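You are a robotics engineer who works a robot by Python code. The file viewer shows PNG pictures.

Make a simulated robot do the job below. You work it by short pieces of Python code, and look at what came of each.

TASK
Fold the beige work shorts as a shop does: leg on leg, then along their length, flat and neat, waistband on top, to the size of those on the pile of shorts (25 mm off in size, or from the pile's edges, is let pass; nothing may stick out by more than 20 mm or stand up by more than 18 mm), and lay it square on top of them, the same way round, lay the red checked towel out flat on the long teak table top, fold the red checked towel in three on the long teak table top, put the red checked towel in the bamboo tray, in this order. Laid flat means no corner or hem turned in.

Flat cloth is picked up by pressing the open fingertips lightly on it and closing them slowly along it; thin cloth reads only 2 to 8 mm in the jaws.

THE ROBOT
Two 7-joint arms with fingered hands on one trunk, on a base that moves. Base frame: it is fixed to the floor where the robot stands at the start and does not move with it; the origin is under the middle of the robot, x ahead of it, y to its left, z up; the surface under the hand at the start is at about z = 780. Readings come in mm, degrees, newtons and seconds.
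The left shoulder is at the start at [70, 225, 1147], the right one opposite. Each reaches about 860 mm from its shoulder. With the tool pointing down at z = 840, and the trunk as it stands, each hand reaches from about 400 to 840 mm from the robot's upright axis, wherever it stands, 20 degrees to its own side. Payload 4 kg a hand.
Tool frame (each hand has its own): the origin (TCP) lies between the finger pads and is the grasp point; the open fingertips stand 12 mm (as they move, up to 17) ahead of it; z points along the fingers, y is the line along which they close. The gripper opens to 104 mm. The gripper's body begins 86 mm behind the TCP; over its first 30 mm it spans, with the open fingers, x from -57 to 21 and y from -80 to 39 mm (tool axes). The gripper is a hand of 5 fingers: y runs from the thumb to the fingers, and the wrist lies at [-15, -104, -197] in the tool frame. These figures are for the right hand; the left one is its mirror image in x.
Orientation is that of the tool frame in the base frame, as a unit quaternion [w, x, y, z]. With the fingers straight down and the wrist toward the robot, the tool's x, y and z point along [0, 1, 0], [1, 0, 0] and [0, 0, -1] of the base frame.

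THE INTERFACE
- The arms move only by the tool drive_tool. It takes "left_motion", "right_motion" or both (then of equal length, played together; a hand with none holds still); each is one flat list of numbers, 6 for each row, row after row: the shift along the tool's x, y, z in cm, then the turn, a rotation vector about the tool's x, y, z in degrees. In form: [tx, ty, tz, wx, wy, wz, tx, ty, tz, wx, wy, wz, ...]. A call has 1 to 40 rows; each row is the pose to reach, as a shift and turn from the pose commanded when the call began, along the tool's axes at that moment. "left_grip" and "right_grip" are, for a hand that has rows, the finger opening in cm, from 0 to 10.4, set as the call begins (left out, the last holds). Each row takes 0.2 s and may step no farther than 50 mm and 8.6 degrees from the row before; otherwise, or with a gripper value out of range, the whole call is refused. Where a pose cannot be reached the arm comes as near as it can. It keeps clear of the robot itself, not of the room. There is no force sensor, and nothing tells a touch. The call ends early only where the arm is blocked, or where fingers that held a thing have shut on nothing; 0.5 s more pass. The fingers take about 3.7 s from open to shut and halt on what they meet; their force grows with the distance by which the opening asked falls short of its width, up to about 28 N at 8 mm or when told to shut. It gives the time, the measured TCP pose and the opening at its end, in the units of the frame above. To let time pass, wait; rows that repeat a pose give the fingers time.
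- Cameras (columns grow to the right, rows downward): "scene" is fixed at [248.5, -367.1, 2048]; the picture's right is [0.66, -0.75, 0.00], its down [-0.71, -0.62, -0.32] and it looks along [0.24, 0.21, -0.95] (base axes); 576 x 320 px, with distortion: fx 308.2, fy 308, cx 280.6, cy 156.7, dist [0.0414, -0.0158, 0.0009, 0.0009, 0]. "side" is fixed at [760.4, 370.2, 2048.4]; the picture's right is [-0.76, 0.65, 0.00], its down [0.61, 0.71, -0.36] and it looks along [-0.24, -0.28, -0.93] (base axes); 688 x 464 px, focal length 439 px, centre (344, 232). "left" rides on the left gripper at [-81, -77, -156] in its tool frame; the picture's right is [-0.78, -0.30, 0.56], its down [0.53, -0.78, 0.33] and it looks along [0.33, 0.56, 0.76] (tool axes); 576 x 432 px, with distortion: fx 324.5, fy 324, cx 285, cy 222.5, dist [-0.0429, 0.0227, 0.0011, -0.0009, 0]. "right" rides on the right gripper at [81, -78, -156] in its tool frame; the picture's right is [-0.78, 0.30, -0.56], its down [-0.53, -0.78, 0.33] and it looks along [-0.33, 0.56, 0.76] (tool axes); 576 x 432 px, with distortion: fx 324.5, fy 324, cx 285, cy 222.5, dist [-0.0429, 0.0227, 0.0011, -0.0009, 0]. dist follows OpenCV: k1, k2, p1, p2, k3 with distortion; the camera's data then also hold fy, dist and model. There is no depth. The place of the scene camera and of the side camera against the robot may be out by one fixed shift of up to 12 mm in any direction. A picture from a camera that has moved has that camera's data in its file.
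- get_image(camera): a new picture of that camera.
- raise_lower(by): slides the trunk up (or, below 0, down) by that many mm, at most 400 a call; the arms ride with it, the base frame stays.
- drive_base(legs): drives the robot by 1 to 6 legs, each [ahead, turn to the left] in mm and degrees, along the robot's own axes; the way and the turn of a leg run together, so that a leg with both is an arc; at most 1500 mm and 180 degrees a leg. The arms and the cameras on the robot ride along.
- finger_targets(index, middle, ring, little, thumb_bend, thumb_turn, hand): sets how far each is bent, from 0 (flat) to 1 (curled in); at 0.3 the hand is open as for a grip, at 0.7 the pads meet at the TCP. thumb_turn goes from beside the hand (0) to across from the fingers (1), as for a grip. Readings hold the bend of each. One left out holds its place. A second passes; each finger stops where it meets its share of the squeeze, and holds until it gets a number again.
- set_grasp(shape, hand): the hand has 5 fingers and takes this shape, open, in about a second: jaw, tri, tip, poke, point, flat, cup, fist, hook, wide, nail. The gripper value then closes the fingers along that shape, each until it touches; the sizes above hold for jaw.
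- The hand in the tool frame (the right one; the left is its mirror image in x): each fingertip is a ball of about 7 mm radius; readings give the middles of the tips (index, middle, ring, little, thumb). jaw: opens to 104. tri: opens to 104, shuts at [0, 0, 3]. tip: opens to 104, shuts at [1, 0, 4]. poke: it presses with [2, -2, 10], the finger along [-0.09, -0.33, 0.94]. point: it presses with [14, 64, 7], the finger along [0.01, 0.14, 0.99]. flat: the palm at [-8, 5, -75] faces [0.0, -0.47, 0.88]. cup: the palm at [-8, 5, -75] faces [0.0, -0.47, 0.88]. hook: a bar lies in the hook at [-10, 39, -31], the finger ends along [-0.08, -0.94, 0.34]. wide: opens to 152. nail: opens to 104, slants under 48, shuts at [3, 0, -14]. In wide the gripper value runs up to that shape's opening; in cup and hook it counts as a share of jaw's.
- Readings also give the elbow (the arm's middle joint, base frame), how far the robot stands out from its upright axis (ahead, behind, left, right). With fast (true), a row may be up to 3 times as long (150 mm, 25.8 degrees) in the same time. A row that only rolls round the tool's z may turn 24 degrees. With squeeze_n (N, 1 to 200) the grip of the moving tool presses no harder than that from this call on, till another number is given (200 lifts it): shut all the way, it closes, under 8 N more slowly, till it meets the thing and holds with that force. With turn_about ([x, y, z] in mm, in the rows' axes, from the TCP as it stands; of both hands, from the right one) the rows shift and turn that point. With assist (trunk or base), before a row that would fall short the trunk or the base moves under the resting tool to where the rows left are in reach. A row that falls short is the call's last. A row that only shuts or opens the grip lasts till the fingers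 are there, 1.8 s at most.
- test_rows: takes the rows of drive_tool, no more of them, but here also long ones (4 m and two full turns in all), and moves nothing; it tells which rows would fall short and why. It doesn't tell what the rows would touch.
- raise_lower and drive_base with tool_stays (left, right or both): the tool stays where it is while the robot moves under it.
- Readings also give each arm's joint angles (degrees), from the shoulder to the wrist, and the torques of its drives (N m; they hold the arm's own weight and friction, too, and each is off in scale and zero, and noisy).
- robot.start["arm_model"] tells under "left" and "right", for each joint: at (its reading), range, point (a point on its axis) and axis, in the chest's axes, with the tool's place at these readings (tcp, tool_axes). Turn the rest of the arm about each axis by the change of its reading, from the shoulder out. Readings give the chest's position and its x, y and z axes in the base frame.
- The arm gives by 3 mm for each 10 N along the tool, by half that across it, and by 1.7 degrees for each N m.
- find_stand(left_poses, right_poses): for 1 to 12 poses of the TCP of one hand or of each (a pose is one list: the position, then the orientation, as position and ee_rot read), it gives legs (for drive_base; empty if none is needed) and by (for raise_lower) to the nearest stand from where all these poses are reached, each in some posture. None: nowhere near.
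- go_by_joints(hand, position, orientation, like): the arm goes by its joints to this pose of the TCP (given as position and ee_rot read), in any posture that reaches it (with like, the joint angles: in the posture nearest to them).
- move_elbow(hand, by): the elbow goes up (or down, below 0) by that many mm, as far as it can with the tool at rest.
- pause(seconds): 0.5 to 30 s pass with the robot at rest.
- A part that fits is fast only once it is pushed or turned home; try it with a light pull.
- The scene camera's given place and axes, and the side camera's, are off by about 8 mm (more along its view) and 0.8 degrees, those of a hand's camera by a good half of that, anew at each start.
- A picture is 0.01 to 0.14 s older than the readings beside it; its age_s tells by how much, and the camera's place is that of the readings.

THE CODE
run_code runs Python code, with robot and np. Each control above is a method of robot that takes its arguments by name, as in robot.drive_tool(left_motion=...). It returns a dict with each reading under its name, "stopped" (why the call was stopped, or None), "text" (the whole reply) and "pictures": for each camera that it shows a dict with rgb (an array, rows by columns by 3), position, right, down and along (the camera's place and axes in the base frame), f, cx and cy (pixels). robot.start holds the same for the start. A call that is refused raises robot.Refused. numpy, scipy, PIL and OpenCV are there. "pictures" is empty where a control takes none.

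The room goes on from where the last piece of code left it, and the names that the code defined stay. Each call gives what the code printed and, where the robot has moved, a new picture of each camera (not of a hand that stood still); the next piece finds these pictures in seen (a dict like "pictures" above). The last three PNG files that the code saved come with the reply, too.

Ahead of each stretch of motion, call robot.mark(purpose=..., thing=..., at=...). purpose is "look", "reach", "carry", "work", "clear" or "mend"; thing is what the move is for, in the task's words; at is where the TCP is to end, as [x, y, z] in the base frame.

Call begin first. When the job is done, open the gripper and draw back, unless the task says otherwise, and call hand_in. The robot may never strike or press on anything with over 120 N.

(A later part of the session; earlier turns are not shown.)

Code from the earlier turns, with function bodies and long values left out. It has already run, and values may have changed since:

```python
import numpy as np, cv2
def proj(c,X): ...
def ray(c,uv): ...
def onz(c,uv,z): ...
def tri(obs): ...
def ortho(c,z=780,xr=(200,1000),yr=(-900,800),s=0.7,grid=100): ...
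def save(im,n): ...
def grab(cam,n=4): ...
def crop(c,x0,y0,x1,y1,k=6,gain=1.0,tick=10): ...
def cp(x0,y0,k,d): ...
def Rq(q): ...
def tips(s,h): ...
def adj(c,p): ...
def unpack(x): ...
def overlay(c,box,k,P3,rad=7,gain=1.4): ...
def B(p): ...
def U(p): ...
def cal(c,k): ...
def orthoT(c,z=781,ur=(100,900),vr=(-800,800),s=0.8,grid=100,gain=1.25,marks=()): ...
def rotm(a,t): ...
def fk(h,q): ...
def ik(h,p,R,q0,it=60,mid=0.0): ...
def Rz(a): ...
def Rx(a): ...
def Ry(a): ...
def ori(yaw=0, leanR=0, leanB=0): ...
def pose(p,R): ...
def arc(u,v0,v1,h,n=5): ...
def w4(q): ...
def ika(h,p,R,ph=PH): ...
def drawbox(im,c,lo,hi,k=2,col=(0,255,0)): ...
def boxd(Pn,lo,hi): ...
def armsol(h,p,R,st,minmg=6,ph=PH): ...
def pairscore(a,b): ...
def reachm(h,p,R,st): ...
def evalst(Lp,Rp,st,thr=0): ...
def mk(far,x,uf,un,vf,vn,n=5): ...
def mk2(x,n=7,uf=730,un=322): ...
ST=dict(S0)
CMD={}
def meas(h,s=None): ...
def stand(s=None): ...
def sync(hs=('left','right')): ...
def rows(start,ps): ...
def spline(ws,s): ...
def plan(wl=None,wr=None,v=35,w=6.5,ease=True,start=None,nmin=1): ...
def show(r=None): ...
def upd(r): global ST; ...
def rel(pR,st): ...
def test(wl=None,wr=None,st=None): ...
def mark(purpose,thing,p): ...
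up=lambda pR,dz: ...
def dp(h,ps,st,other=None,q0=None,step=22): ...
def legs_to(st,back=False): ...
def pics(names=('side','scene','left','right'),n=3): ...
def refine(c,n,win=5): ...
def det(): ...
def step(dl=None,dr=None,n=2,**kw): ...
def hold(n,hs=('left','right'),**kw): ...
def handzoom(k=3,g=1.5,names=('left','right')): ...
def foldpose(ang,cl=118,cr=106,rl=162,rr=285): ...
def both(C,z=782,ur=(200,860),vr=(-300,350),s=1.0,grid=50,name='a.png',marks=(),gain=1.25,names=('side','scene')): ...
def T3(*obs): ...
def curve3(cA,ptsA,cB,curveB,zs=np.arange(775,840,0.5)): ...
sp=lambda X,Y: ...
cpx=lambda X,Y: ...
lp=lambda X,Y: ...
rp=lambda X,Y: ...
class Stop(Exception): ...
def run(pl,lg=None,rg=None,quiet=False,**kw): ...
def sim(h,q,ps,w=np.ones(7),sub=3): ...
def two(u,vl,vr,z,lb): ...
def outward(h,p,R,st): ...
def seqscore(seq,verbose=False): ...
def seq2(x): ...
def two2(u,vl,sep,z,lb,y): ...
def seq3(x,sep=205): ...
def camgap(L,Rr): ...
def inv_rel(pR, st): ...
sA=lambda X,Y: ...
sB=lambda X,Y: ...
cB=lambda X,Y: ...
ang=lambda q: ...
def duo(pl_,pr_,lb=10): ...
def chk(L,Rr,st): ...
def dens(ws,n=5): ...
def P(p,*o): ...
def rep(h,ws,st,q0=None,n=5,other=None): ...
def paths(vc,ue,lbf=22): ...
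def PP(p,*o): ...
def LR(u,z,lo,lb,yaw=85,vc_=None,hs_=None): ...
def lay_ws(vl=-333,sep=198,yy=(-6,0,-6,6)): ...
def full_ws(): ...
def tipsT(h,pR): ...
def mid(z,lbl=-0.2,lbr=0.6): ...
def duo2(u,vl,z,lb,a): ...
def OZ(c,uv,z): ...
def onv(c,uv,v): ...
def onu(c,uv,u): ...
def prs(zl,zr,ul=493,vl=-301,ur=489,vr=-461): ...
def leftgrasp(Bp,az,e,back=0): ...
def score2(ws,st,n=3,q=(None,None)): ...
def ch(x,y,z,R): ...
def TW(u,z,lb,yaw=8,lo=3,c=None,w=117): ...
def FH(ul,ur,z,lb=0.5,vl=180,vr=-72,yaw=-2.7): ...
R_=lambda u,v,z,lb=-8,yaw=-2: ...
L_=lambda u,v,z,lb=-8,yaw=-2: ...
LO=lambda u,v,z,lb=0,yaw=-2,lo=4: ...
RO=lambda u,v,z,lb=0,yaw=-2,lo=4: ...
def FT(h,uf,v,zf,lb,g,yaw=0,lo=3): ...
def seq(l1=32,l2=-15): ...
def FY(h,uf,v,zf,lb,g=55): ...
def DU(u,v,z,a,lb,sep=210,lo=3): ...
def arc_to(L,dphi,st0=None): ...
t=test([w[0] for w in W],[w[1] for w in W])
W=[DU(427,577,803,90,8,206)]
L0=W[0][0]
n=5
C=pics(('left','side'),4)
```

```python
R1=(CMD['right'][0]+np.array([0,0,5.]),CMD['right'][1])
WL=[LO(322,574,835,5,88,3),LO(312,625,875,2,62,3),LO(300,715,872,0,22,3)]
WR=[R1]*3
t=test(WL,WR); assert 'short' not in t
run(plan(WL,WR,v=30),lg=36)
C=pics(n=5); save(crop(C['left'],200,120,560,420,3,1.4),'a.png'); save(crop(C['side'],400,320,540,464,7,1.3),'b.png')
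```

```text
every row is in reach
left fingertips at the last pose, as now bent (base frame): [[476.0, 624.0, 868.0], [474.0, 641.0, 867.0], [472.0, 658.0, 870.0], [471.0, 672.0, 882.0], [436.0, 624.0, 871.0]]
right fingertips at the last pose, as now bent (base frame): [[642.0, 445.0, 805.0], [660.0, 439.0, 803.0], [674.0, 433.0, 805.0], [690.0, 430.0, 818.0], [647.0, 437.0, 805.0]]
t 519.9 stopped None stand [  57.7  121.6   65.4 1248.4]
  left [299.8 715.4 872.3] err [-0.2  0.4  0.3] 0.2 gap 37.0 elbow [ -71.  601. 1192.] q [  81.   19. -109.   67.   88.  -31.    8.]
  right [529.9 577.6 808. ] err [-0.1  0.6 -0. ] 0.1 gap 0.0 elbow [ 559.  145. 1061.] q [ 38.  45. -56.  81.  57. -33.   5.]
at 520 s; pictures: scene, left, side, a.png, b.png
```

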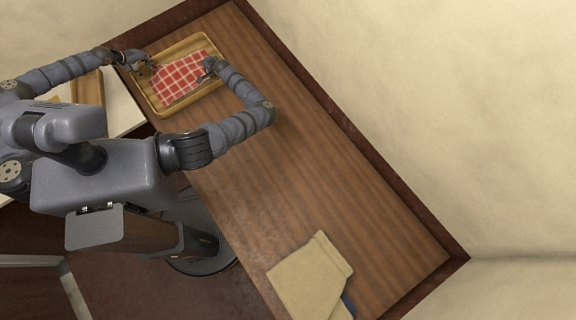

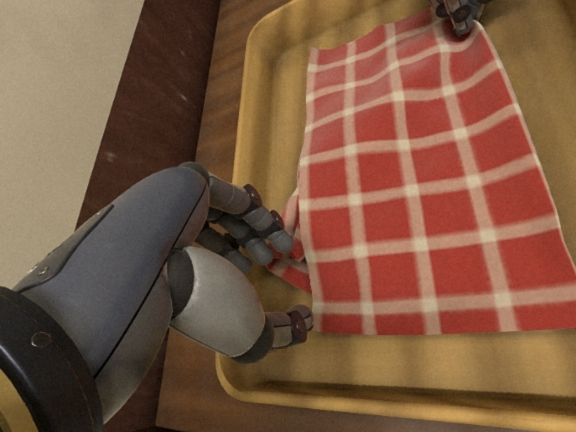

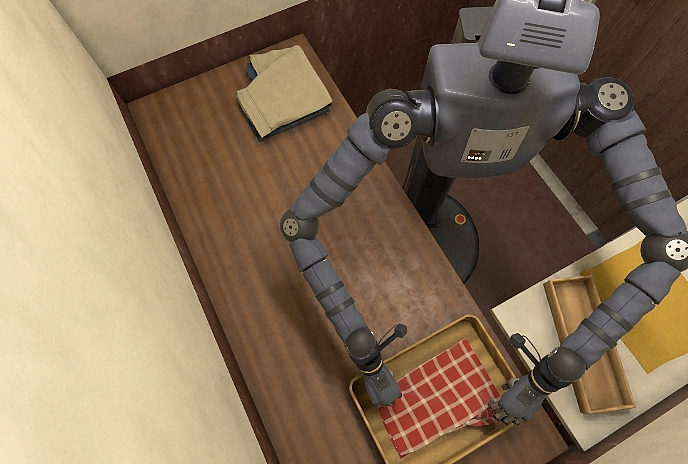

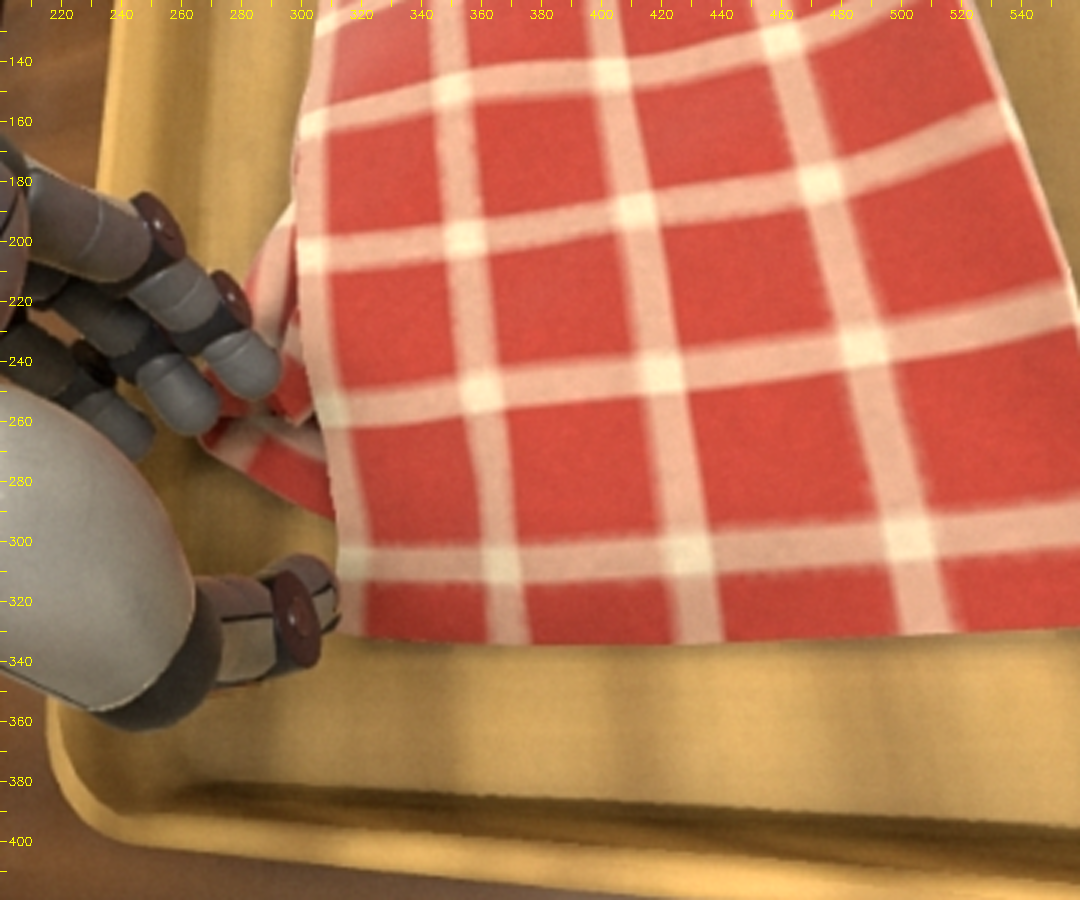

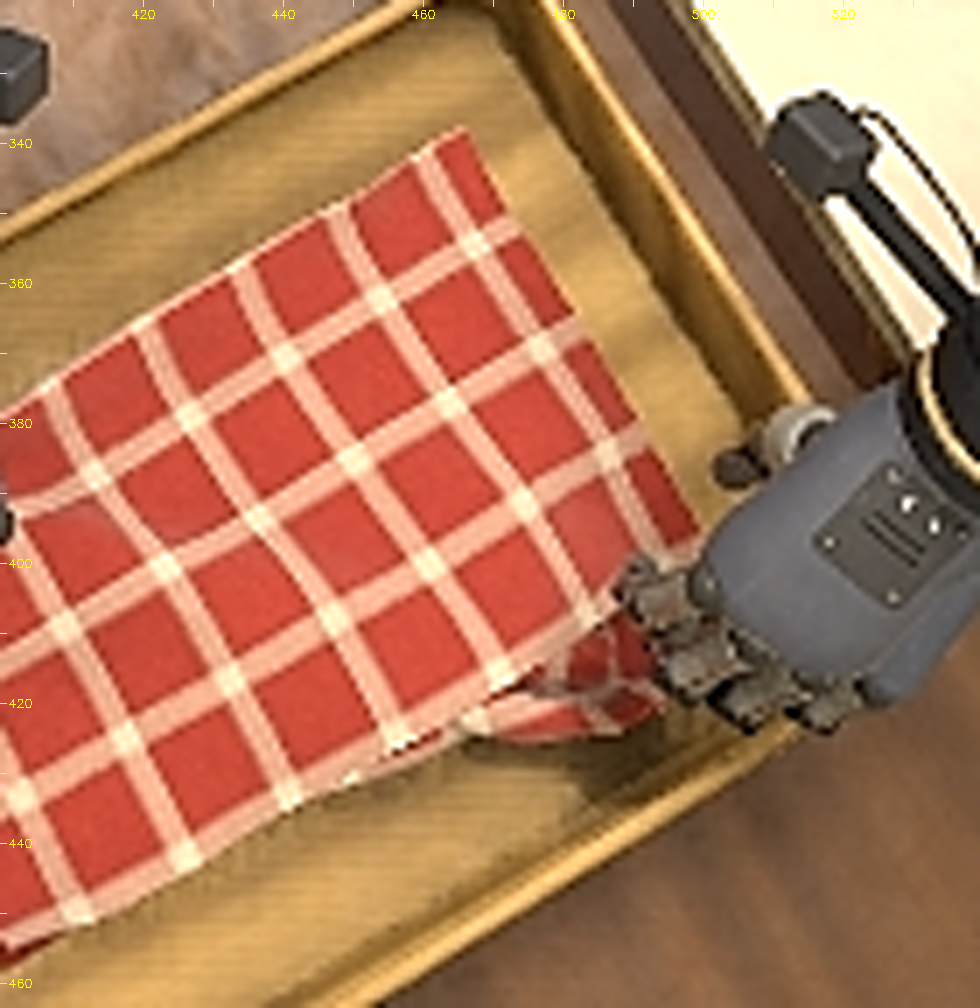

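```python
C=pics(n=10)
save(crop(C['left'],245,175,345,305,8,1.9),'a.png'); save(crop(C['side'],455,395,505,435,20,1.4),'b.png')
print('tip',T3((C['left'],(297,260)),(C['side'],(483,410))))
for nm,uv in (('loop end',(267,266)),('tip',(297,260)),('base edge',(310,292)),('flap edge1',(308,256)),('flap edge2',(300,205)),('flap corner',(314,332)),('flap edge0',(314,305))):
    print(nm,[OZ(C['left'],uv,z).round(0).tolist() for z in (790,805,820)])
print('flap cross e1',T3((C['left'],(310,256)),(C['side'],(483.5,407.3))))
print('flap cross e2',T3((C['left'],(303,205)),(C['side'],(470.5,416))))
print('flap cross e3',T3((C['left'],(303,161)),(C['side'],(456.5,425))))
print('flap cross 2-0',T3((C['left'],(367,308)),(C['side'],(487,385))))
print('flap cross 2-1',T3((C['left'],(360,251)),(C['side'],(474,392))))
print('flap cross 4-0',T3((C['left'],(503,299)),(C['side'],(467,354))))
print('flap cross 3-1',T3((C['left'],(420,244)),(C['side'],(464,377.5))))
```

```text
[336.1 741.9 796.9] [3.3, 3.3]
tip [336.1 741.9 796.9]
loop end [[335.0, 781.0, 790.0], [330.0, 770.0, 805.0], [326.0, 760.0, 820.0]]
tip [[337.0, 749.0, 790.0], [332.0, 741.0, 805.0], [327.0, 733.0, 820.0]]
base edge [[308.0, 736.0, 790.0], [304.0, 729.0, 805.0], [301.0, 722.0, 820.0]]
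flap edge1 [[339.0, 738.0, 790.0], [334.0, 730.0, 805.0], [329.0, 723.0, 820.0]]
flap edge2 [[391.0, 746.0, 790.0], [382.0, 738.0, 805.0], [374.0, 730.0, 820.0]]
flap corner [[275.0, 733.0, 790.0], [274.0, 726.0, 805.0], [273.0, 719.0, 820.0]]
flap edge0 [[297.0, 733.0, 790.0], [294.0, 726.0, 805.0], [292.0, 718.0, 820.0]]
[334.8 732.3 800.4] [1.5, 1.5]
flap cross e1 [334.8 732.3 800.4]
[378.6 733.  810.2] [0.7, 0.7]
flap cross e2 [378.6 733.  810.2]
[422.9 733.  811.1] [1.4, 1.4]
flap cross e3 [422.9 733.  811.1]
[291.3 691.6 787.6] [2.1, 2.1]
flap cross 2-0 [291.3 691.6 787.6]
[334.3 689.8 797.1] [0.9, 0.9]
flap cross 2-1 [334.3 689.8 797.1]
[292.5 600.5 785.6] [0.2, 0.2]
flap cross 4-0 [292.5 600.5 785.6]
[335.5 646.5 790.1] [1.4, 1.4]
flap cross 3-1 [335.5 646.5 790.1]
at 520 s; pictures: a.png, b.png
```

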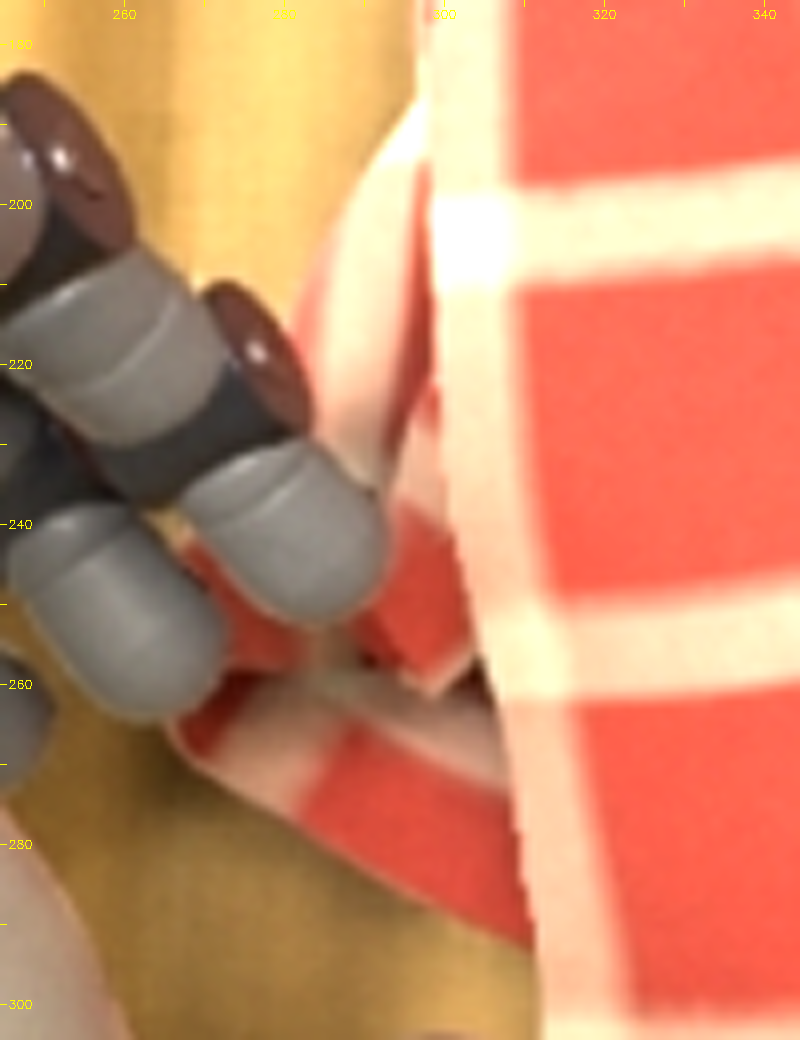

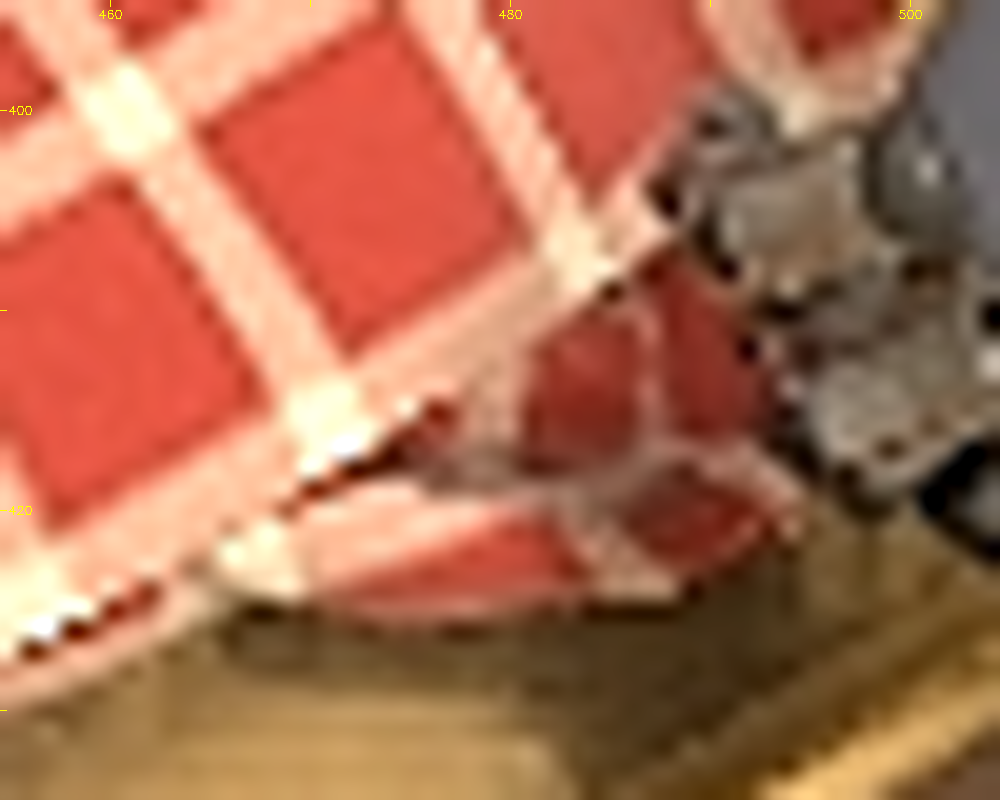

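```python
mark('mend','red checked towel',(294,718,800))
WL=[LO(297,717,858,0,55,2),LO(294,718,825,0.5,86,1),LO(294,718,800.5,0.5,90,1)]
print(score2([(l,CMD['right']) for l in WL],stand(),n=3))
t=test(WL); assert 'short' not in t
run(plan(WL,None,v=14,w=7),lg=38)
print(tipsT('left',meas('left')))
C=pics(('left','side'),5); save(crop(C['left'],180,130,440,390,4,1.4),'a.png')
```

```text
(53, 91, 55)
every row is in reach
left fingertips at the last pose, as now bent (base frame): [[463.0, 654.0, 796.0], [446.0, 658.0, 796.0], [430.0, 663.0, 800.0], [417.0, 668.0, 812.0], [446.0, 607.0, 799.0]]
t 522.9 stopped None stand [  58.   121.4   65.4 1249.2]
  left [294.3 718.  800.5] err [ 0.3 -0.  -0. ] 0.1 gap 39.1 elbow [   8.  566. 1145.] q [  73.    4. -111.   59.   46.  -64.  103.]
  right [530.1 577.5 808. ] err [ 0.1  0.5 -0. ] 0.3 gap 0.0 elbow [ 559.  145. 1062.] q [ 38.  45. -56.  81.  57. -33.   5.]
[[300.3 743.8 796.1]
 [282.9 742.9 796.2]
 [266.4 744.3 799.5]
 [251.1 747.2 811.8]
 [293.7 690.9 799.3]]
at 523 s; pictures: scene, left, side, a.png
```

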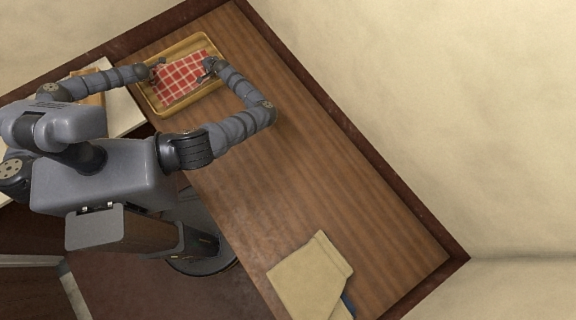

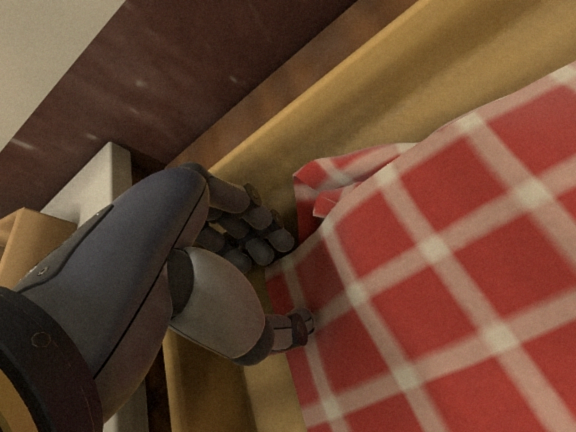

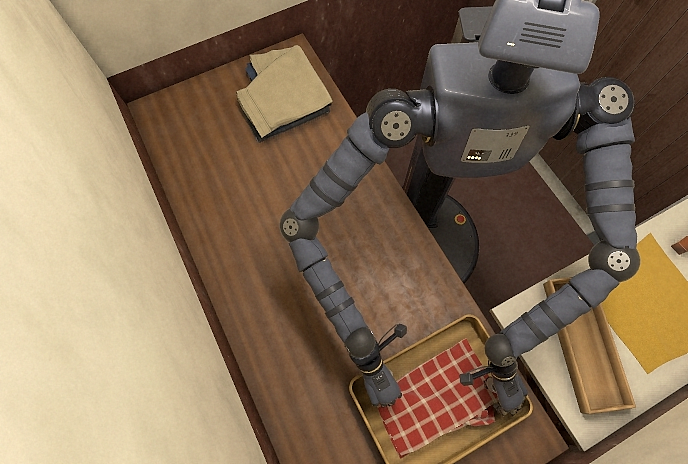

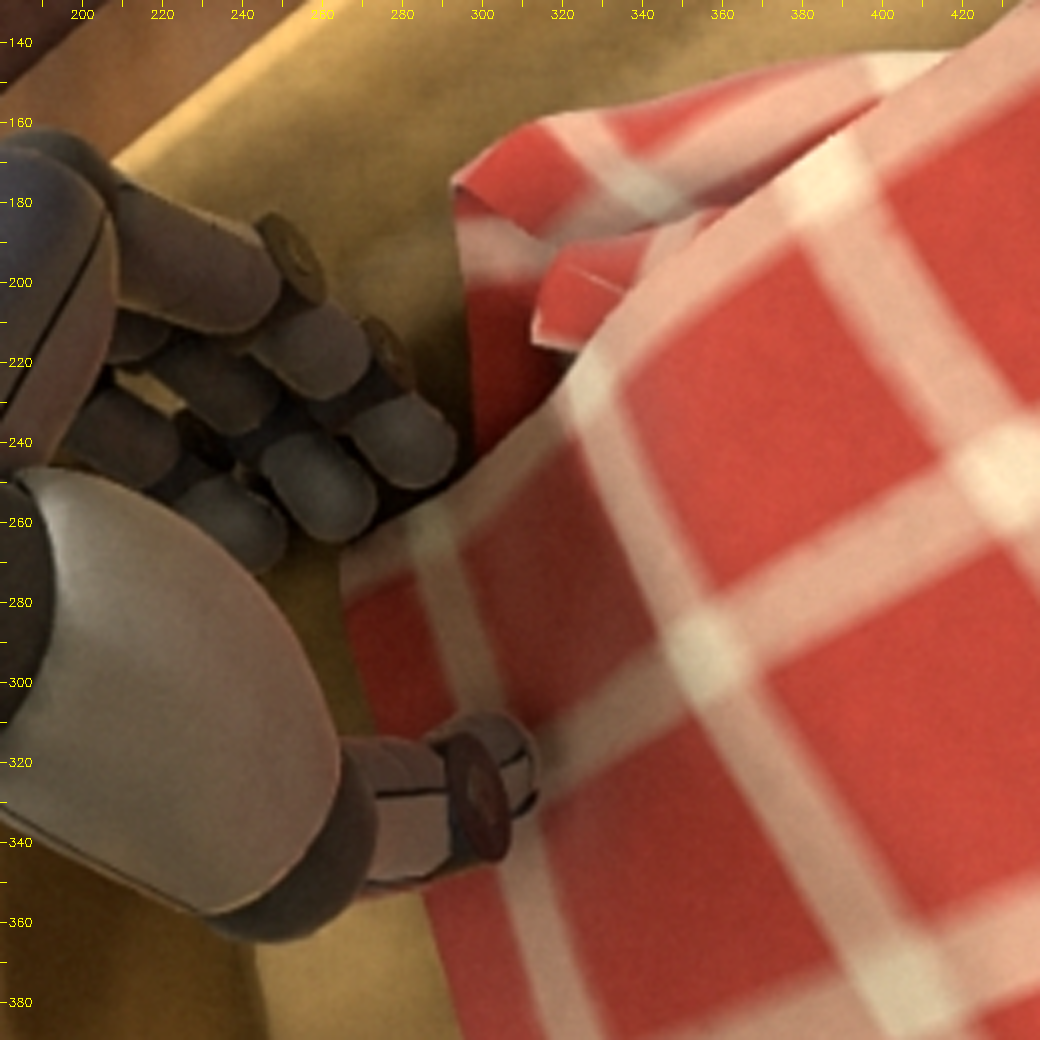

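```python
for z in (797,794.5):
    run({'left':[LO(294,718,z,3,90,1)]},quiet=True)
    e=meas('left')[0][2]-z; print(z,round(e,1),tipsT('left',meas('left'))[[0,1,4]].round(1).tolist(),ST['left_joint torques'])
    if e>1.2: break
```

```text
797 1.5 [[299.6, 744.4, 794.4], [282.2, 743.2, 794.6], [292.9, 691.6, 797.3]] [16.31, -0.96, 6.99, 1.48, -0.42, -0.23, -0.05]
at 523 s; pictures: scene, side
```

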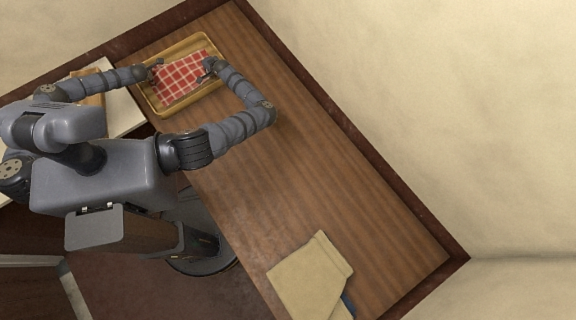

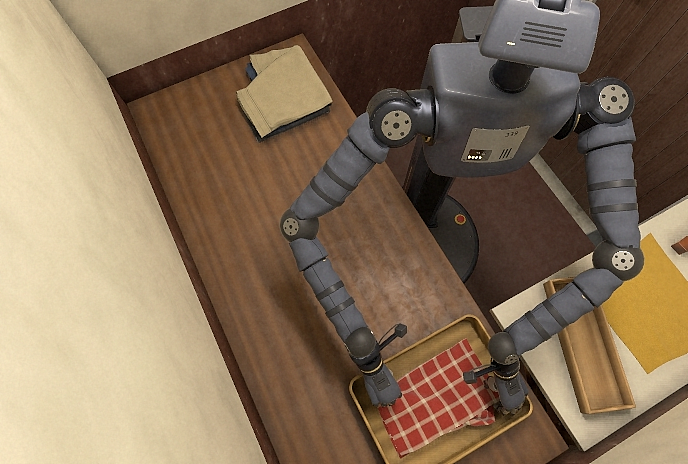

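```python
det(); show()
run({'left':[LO(294,718+0.5*i,796.5,3-0.3*i,90,1) for i in range(1,9)]},lg=0)
det(); print(tipsT('left',meas('left'))[[0,1,2,4]])
C=pics(('left','side'),5); save(crop(C['left'],180,130,440,390,4,1.4),'a.png')
```

```text
left [[-5.9, 25.9, 4.0], [11.5, 24.7, 2.8], [27.9, 26.3, 0.3], [0.6, -27.0, 1.7]] [16.31, -0.96, 6.99, 1.48, -0.42, -0.23, -0.05]
   right [[7.0, 3.4, 4.1], [-12.8, 0.9, 5.1], [-27.2, -0.3, 1.2], [-0.4, -3.7, 2.1]] [10.43, 8.29, 6.3, 5.2, -0.08, 0.82, 0.01]
t 523.5 stopped None stand [  57.3  121.2   65.4 1249.3]
  left [293.5 718.6 798.5] err [-0.5  0.6  1.5] 0.1 gap 39.3 elbow [  -1.  569. 1143.] q [  72.    6. -111.   61.   44.  -62.  105.]
  right [529.7 577.4 808.2] err [-0.3  0.4  0.2] 0.1 gap 0.0 elbow [ 559.  145. 1062.] q [ 38.  45. -56.  81.  57. -33.   5.]
t 525.6 stopped None stand [  57.7  120.5   65.4 1249.2]
  left [295.1 722.4 799.9] err [1.1 0.4 3.4] 0.2 gap 0.0 elbow [   8.  565. 1142.] q [  72.    4. -111.   57.   45.  -63.  102.]
  right [529.9 577.  808.3] err [-0.1 -0.   0.3] 0.3 gap 0.0 elbow [ 559.  145. 1062.] q [ 38.  45. -56.  81.  57. -33.   5.]
   left [[-3.6, 1.8, 3.7], [10.6, 2.7, 4.8], [28.0, 0.6, 0.1], [2.2, -11.8, 3.9]] [14.61, -0.4, 5.11, -0.05, -0.51, -0.63, -0.12]
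   right [[7.0, 3.4, 4.1], [-12.8, 0.9, 5.1], [-27.2, -0.3, 1.2], [-0.4, -3.7, 2.1]] [10.34, 8.76, 6.26, 5.26, -0.09, 0.81, -0.04]
[[298.8 724.1 796.2]
 [284.6 725.  794.9]
 [267.1 723.  799.4]
 [293.  710.5 796.2]]
at 526 s; pictures: scene, left, side, a.png
```

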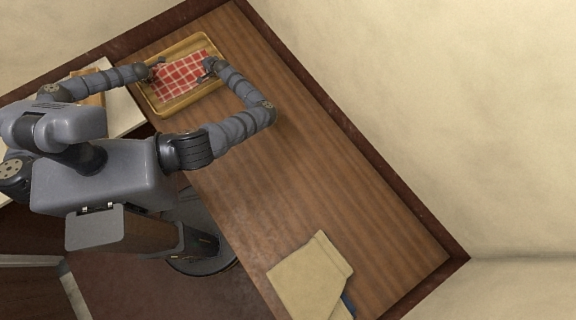

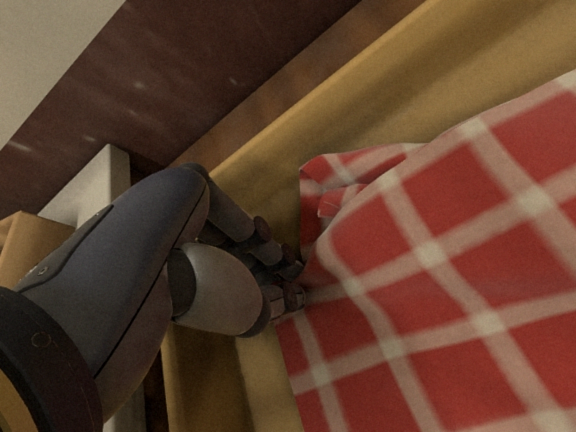

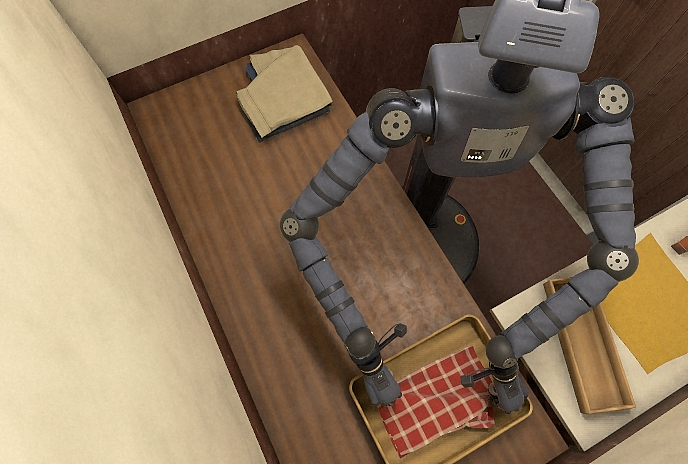

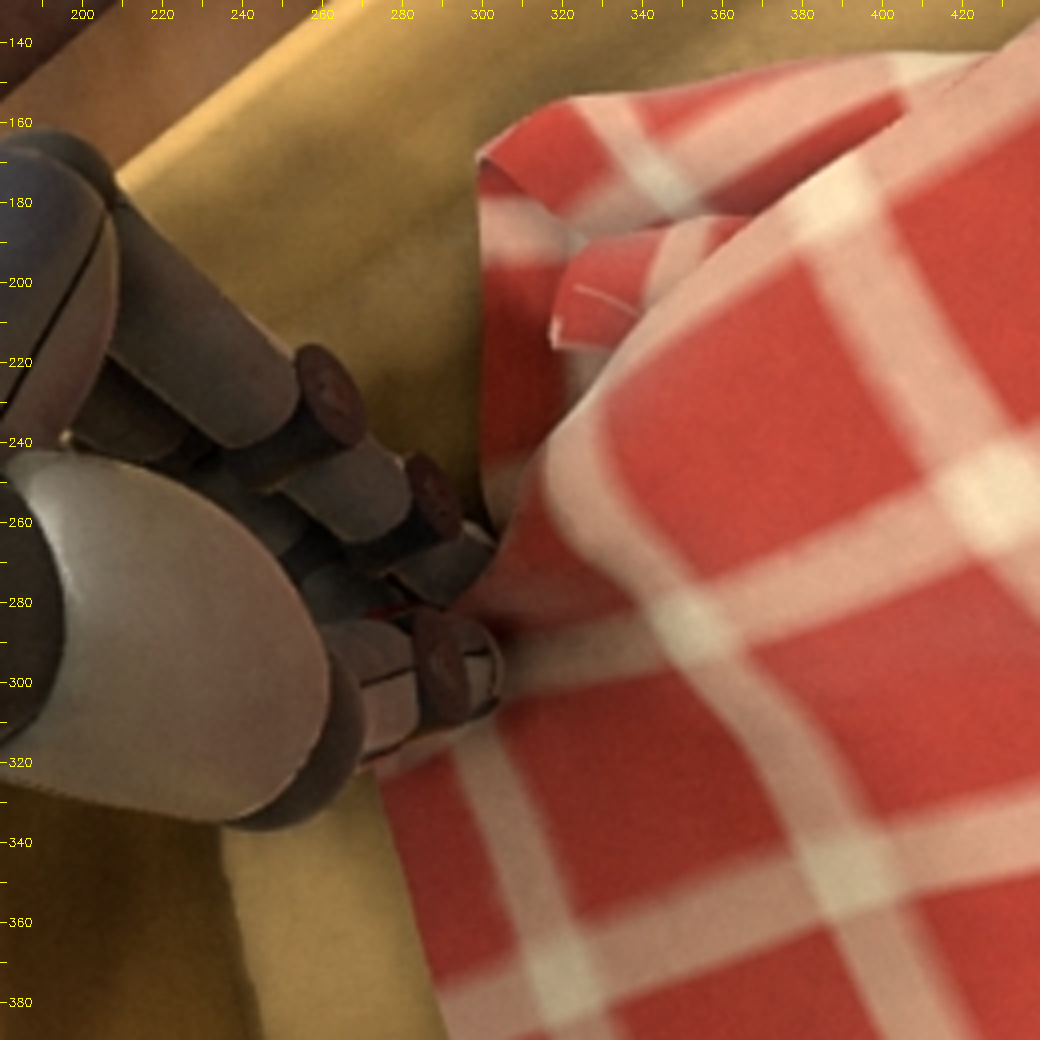

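```python
WL=[LO(296,712,825,0,91,2),LO(312,680,868,0,94,5),LO(336,632,898,0,98,9)]
print(score2([(l,CMD['right']) for l in WL],stand(),n=3),[round(camgap(l,CMD['right'])) for l in WL])
t=test(WL); assert 'short' not in t
run(plan(WL,None,v=18))
det()
C=pics(n=6); save(crop(C['side'],400,320,540,464,7,1.4),'b.png'); save(np.hstack([C['left']['rgb'],C['right']['rgb']]),'a.png')
```

```text
(49, 91, 63) [185, 173, 160]
every row is in reach
left fingertips at the last pose, as now bent (base frame): [[478.0, 539.0, 894.0], [460.0, 540.0, 893.0], [444.0, 541.0, 899.0], [430.0, 546.0, 911.0], [470.0, 527.0, 896.0]]
t 528.1 stopped None stand [  57.9  121.4   65.4 1248.7]
  left [336.2 631.8 898.1] err [ 0.2 -0.2  0.1] 0.3 gap 0.0 elbow [  37.  566. 1193.] q [  81.   -0. -103.   69.   59.  -83.  108.]
  right [530.  577.5 808. ] err [-0.   0.5 -0. ] 0.3 gap 0.0 elbow [ 559.  145. 1061.] q [ 38.  45. -56.  81.  57. -33.   5.]
   left [[-6.6, 2.0, 3.9], [11.3, 1.5, 5.0], [28.0, 0.6, 0.1], [0.9, -9.6, 3.6]] [17.38, -1.28, 8.24, 0.43, -0.6, -0.32, -0.05]
   right [[7.0, 3.4, 4.1], [-12.8, 0.9, 5.1], [-27.2, -0.3, 1.2], [-0.4, -3.7, 2.1]] [10.5, 8.87, 6.23, 5.25, -0.06, 0.91, 0.04]
at 528 s; pictures: scene, left, side, b.png, a.png
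```

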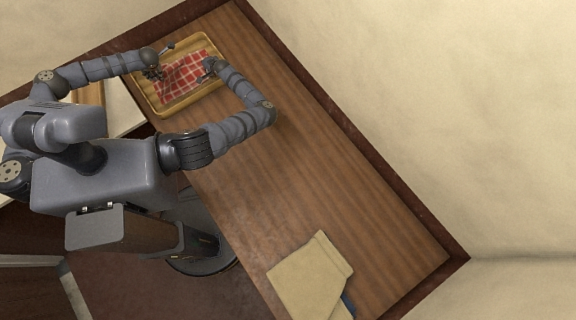

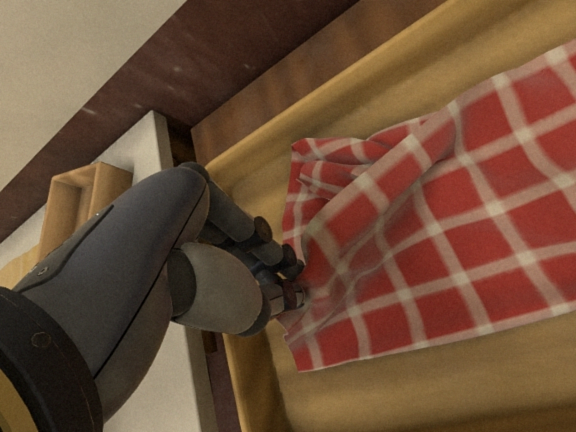

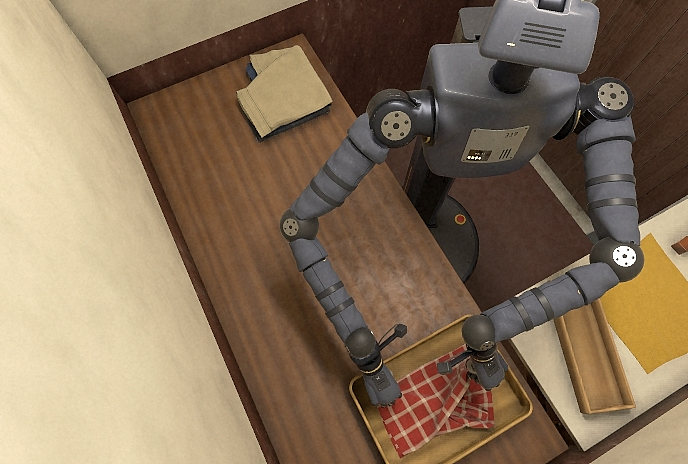

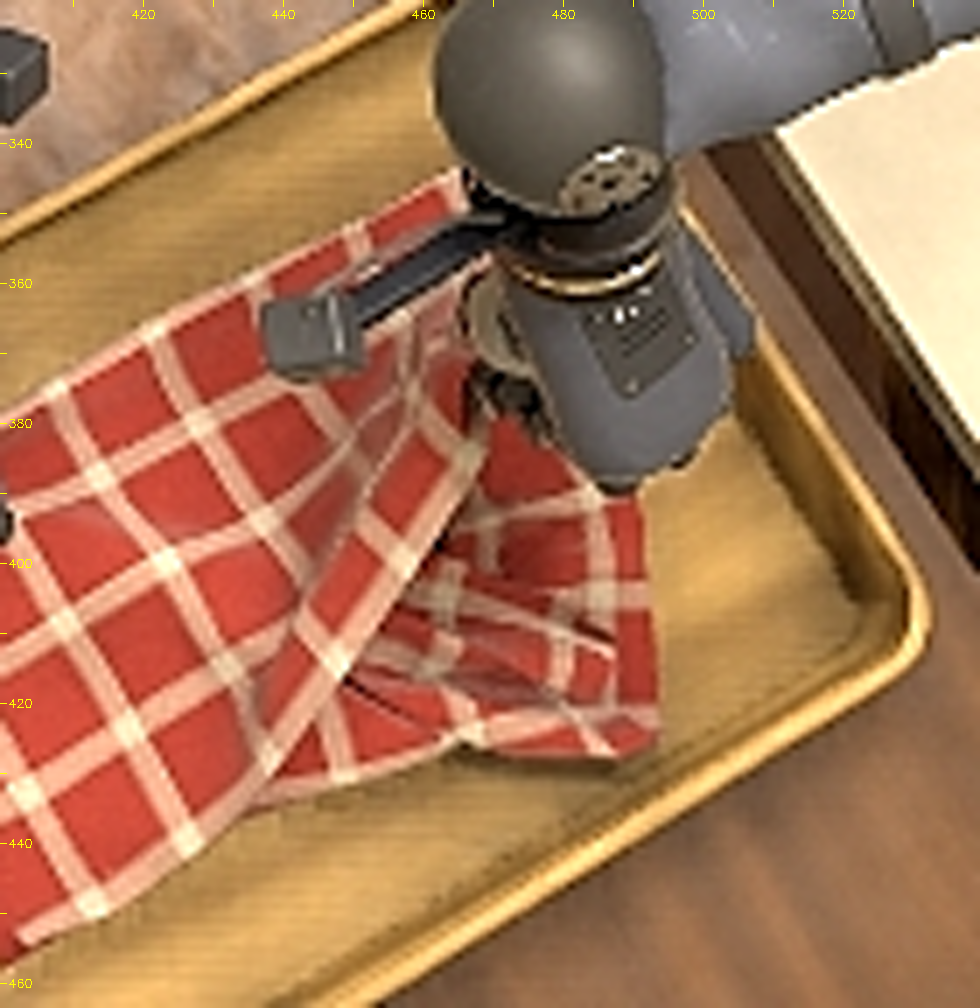

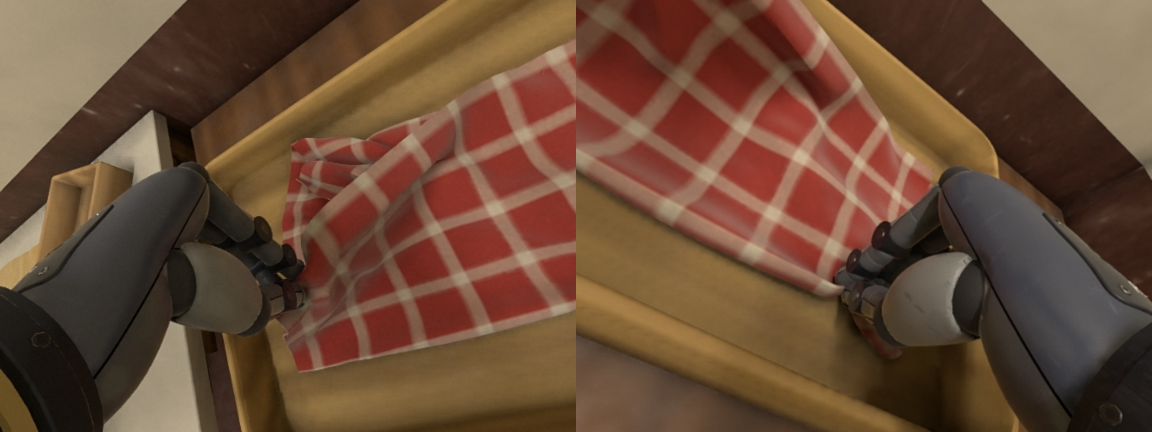

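```python
C=pics(n=10); save(crop(C['left'],270,115,430,265,7,1.9),'a.png'); save(crop(C['side'],435,380,500,440,16,1.6),'b.png')
both(C,z=797,ur=(260,480),vr=(620,800),s=3.5,grid=20,name='c.png',names=('left','side'),gain=1.6)
```

```text
at 528 s; pictures: a.png, b.png, c.png
```

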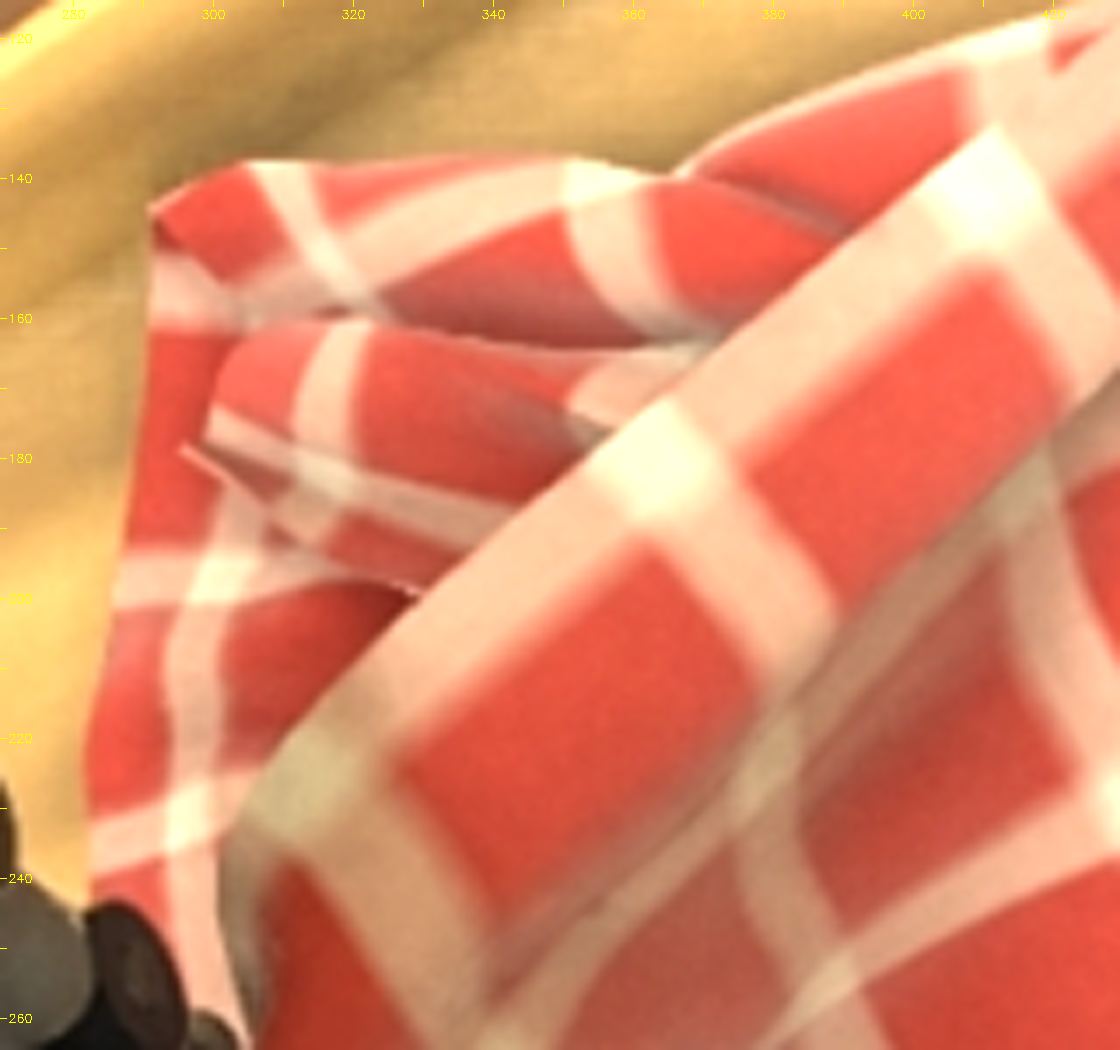

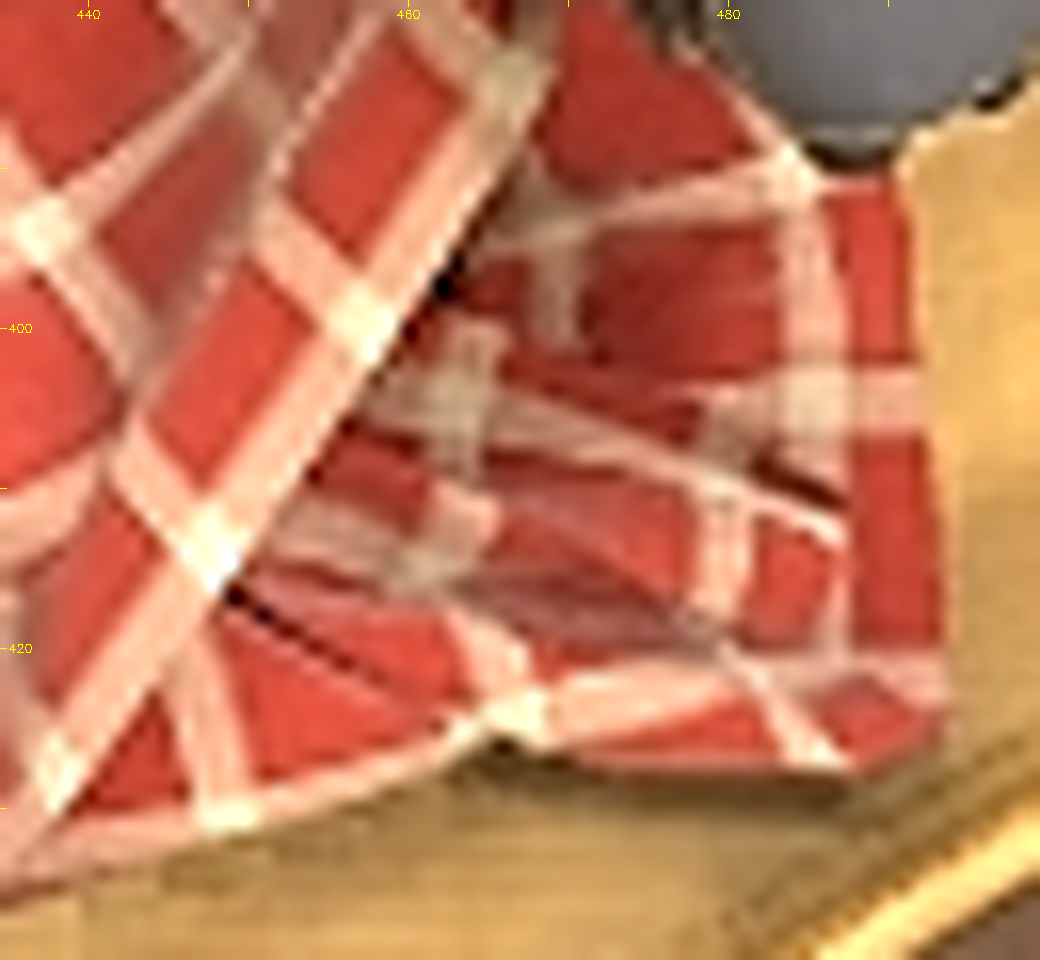

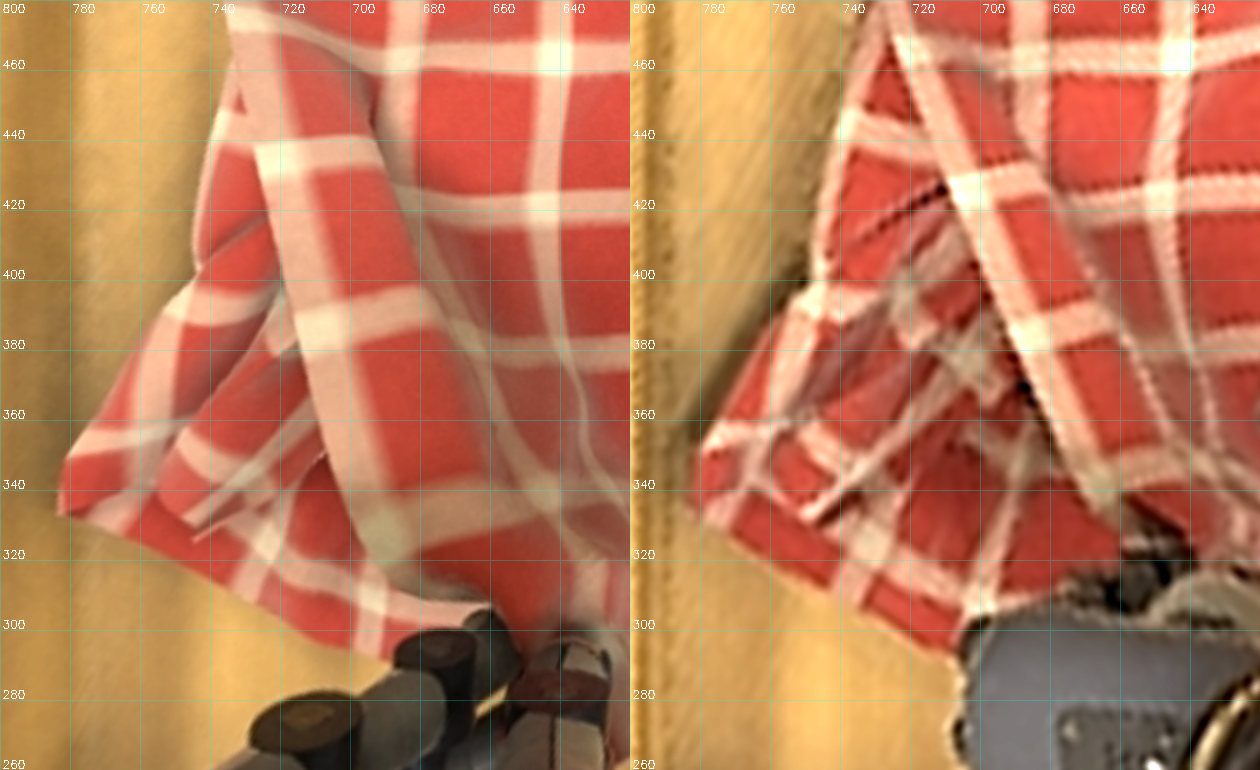

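```python
def HP(h,u,v,z,yaw,lb=0,lo=0): return (np.array([u,v,z],float),Rz(yaw)@Ry(-lb)@ori(0,-lo if h=='left' else lo,0))
for yw,lb,lo in ((110,15,20),(100,15,20),(100,5,25),(90,10,20)):
    WL=[HP('left',350,585,915,100,-3,7),HP('left',366,535,895,(100+yw)/2,lb*.6,lo*.75),HP('left',378,497,857,yw,lb,lo)]
    print(yw,lb,lo,score2([(l,CMD['right']) for l in WL],stand(),n=4),[round(camgap(l,CMD['right'])) for l in WL])
    print(tipsT('left',WL[-1]).round(0).tolist())
```

```text
110 15 20 (13, 43, 100) [142, 106, 100]
[[384.0, 502.0, 856.0], [368.0, 497.0, 849.0], [352.0, 491.0, 848.0], [335.0, 484.0, 854.0], [381.0, 489.0, 851.0]]
100 15 20 (21, 49, 119) [142, 110, 113]
[[385.0, 501.0, 856.0], [369.0, 499.0, 849.0], [352.0, 495.0, 848.0], [333.0, 492.0, 854.0], [380.0, 489.0, 851.0]]
100 5 25 (32, 52, 119) [142, 122, 113]
[[385.0, 500.0, 856.0], [370.0, 498.0, 848.0], [353.0, 494.0, 845.0], [334.0, 492.0, 850.0], [380.0, 488.0, 853.0]]
90 10 20 (33, 53, 119) [142, 117, 119]
[[386.0, 499.0, 856.0], [369.0, 500.0, 849.0], [352.0, 499.0, 848.0], [333.0, 499.0, 854.0], [378.0, 488.0, 852.0]]
at 528 s; pictures: none, as the robot has not moved
```

```python
C=pics()
both(C,z=800,ur=(180,680),vr=(440,840),s=1.5,name='a.png')
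save(np.hstack([np.clip(C['left']['rgb']*1.3,0,255).astype(np.uint8),np.clip(C['right']['rgb']*1.3,0,255).astype(np.uint8)]),'b.png')
show()
```

```text
t 528.1 stopped None stand [  57.9  121.4   65.4 1248.7]
  left [336.2 631.8 898.1] err [ 0.2 -0.2  0.1] 0.3 gap 0.0 elbow [  37.  566. 1193.] q [  81.   -0. -103.   69.   59.  -83.  108.]
  right [530.  577.5 808. ] err [-0.   0.5 -0. ] 0.3 gap 0.0 elbow [ 559.  145. 1061.] q [ 38.  45. -56.  81.  57. -33.   5.]
at 528 s; pictures: a.png, b.png
```

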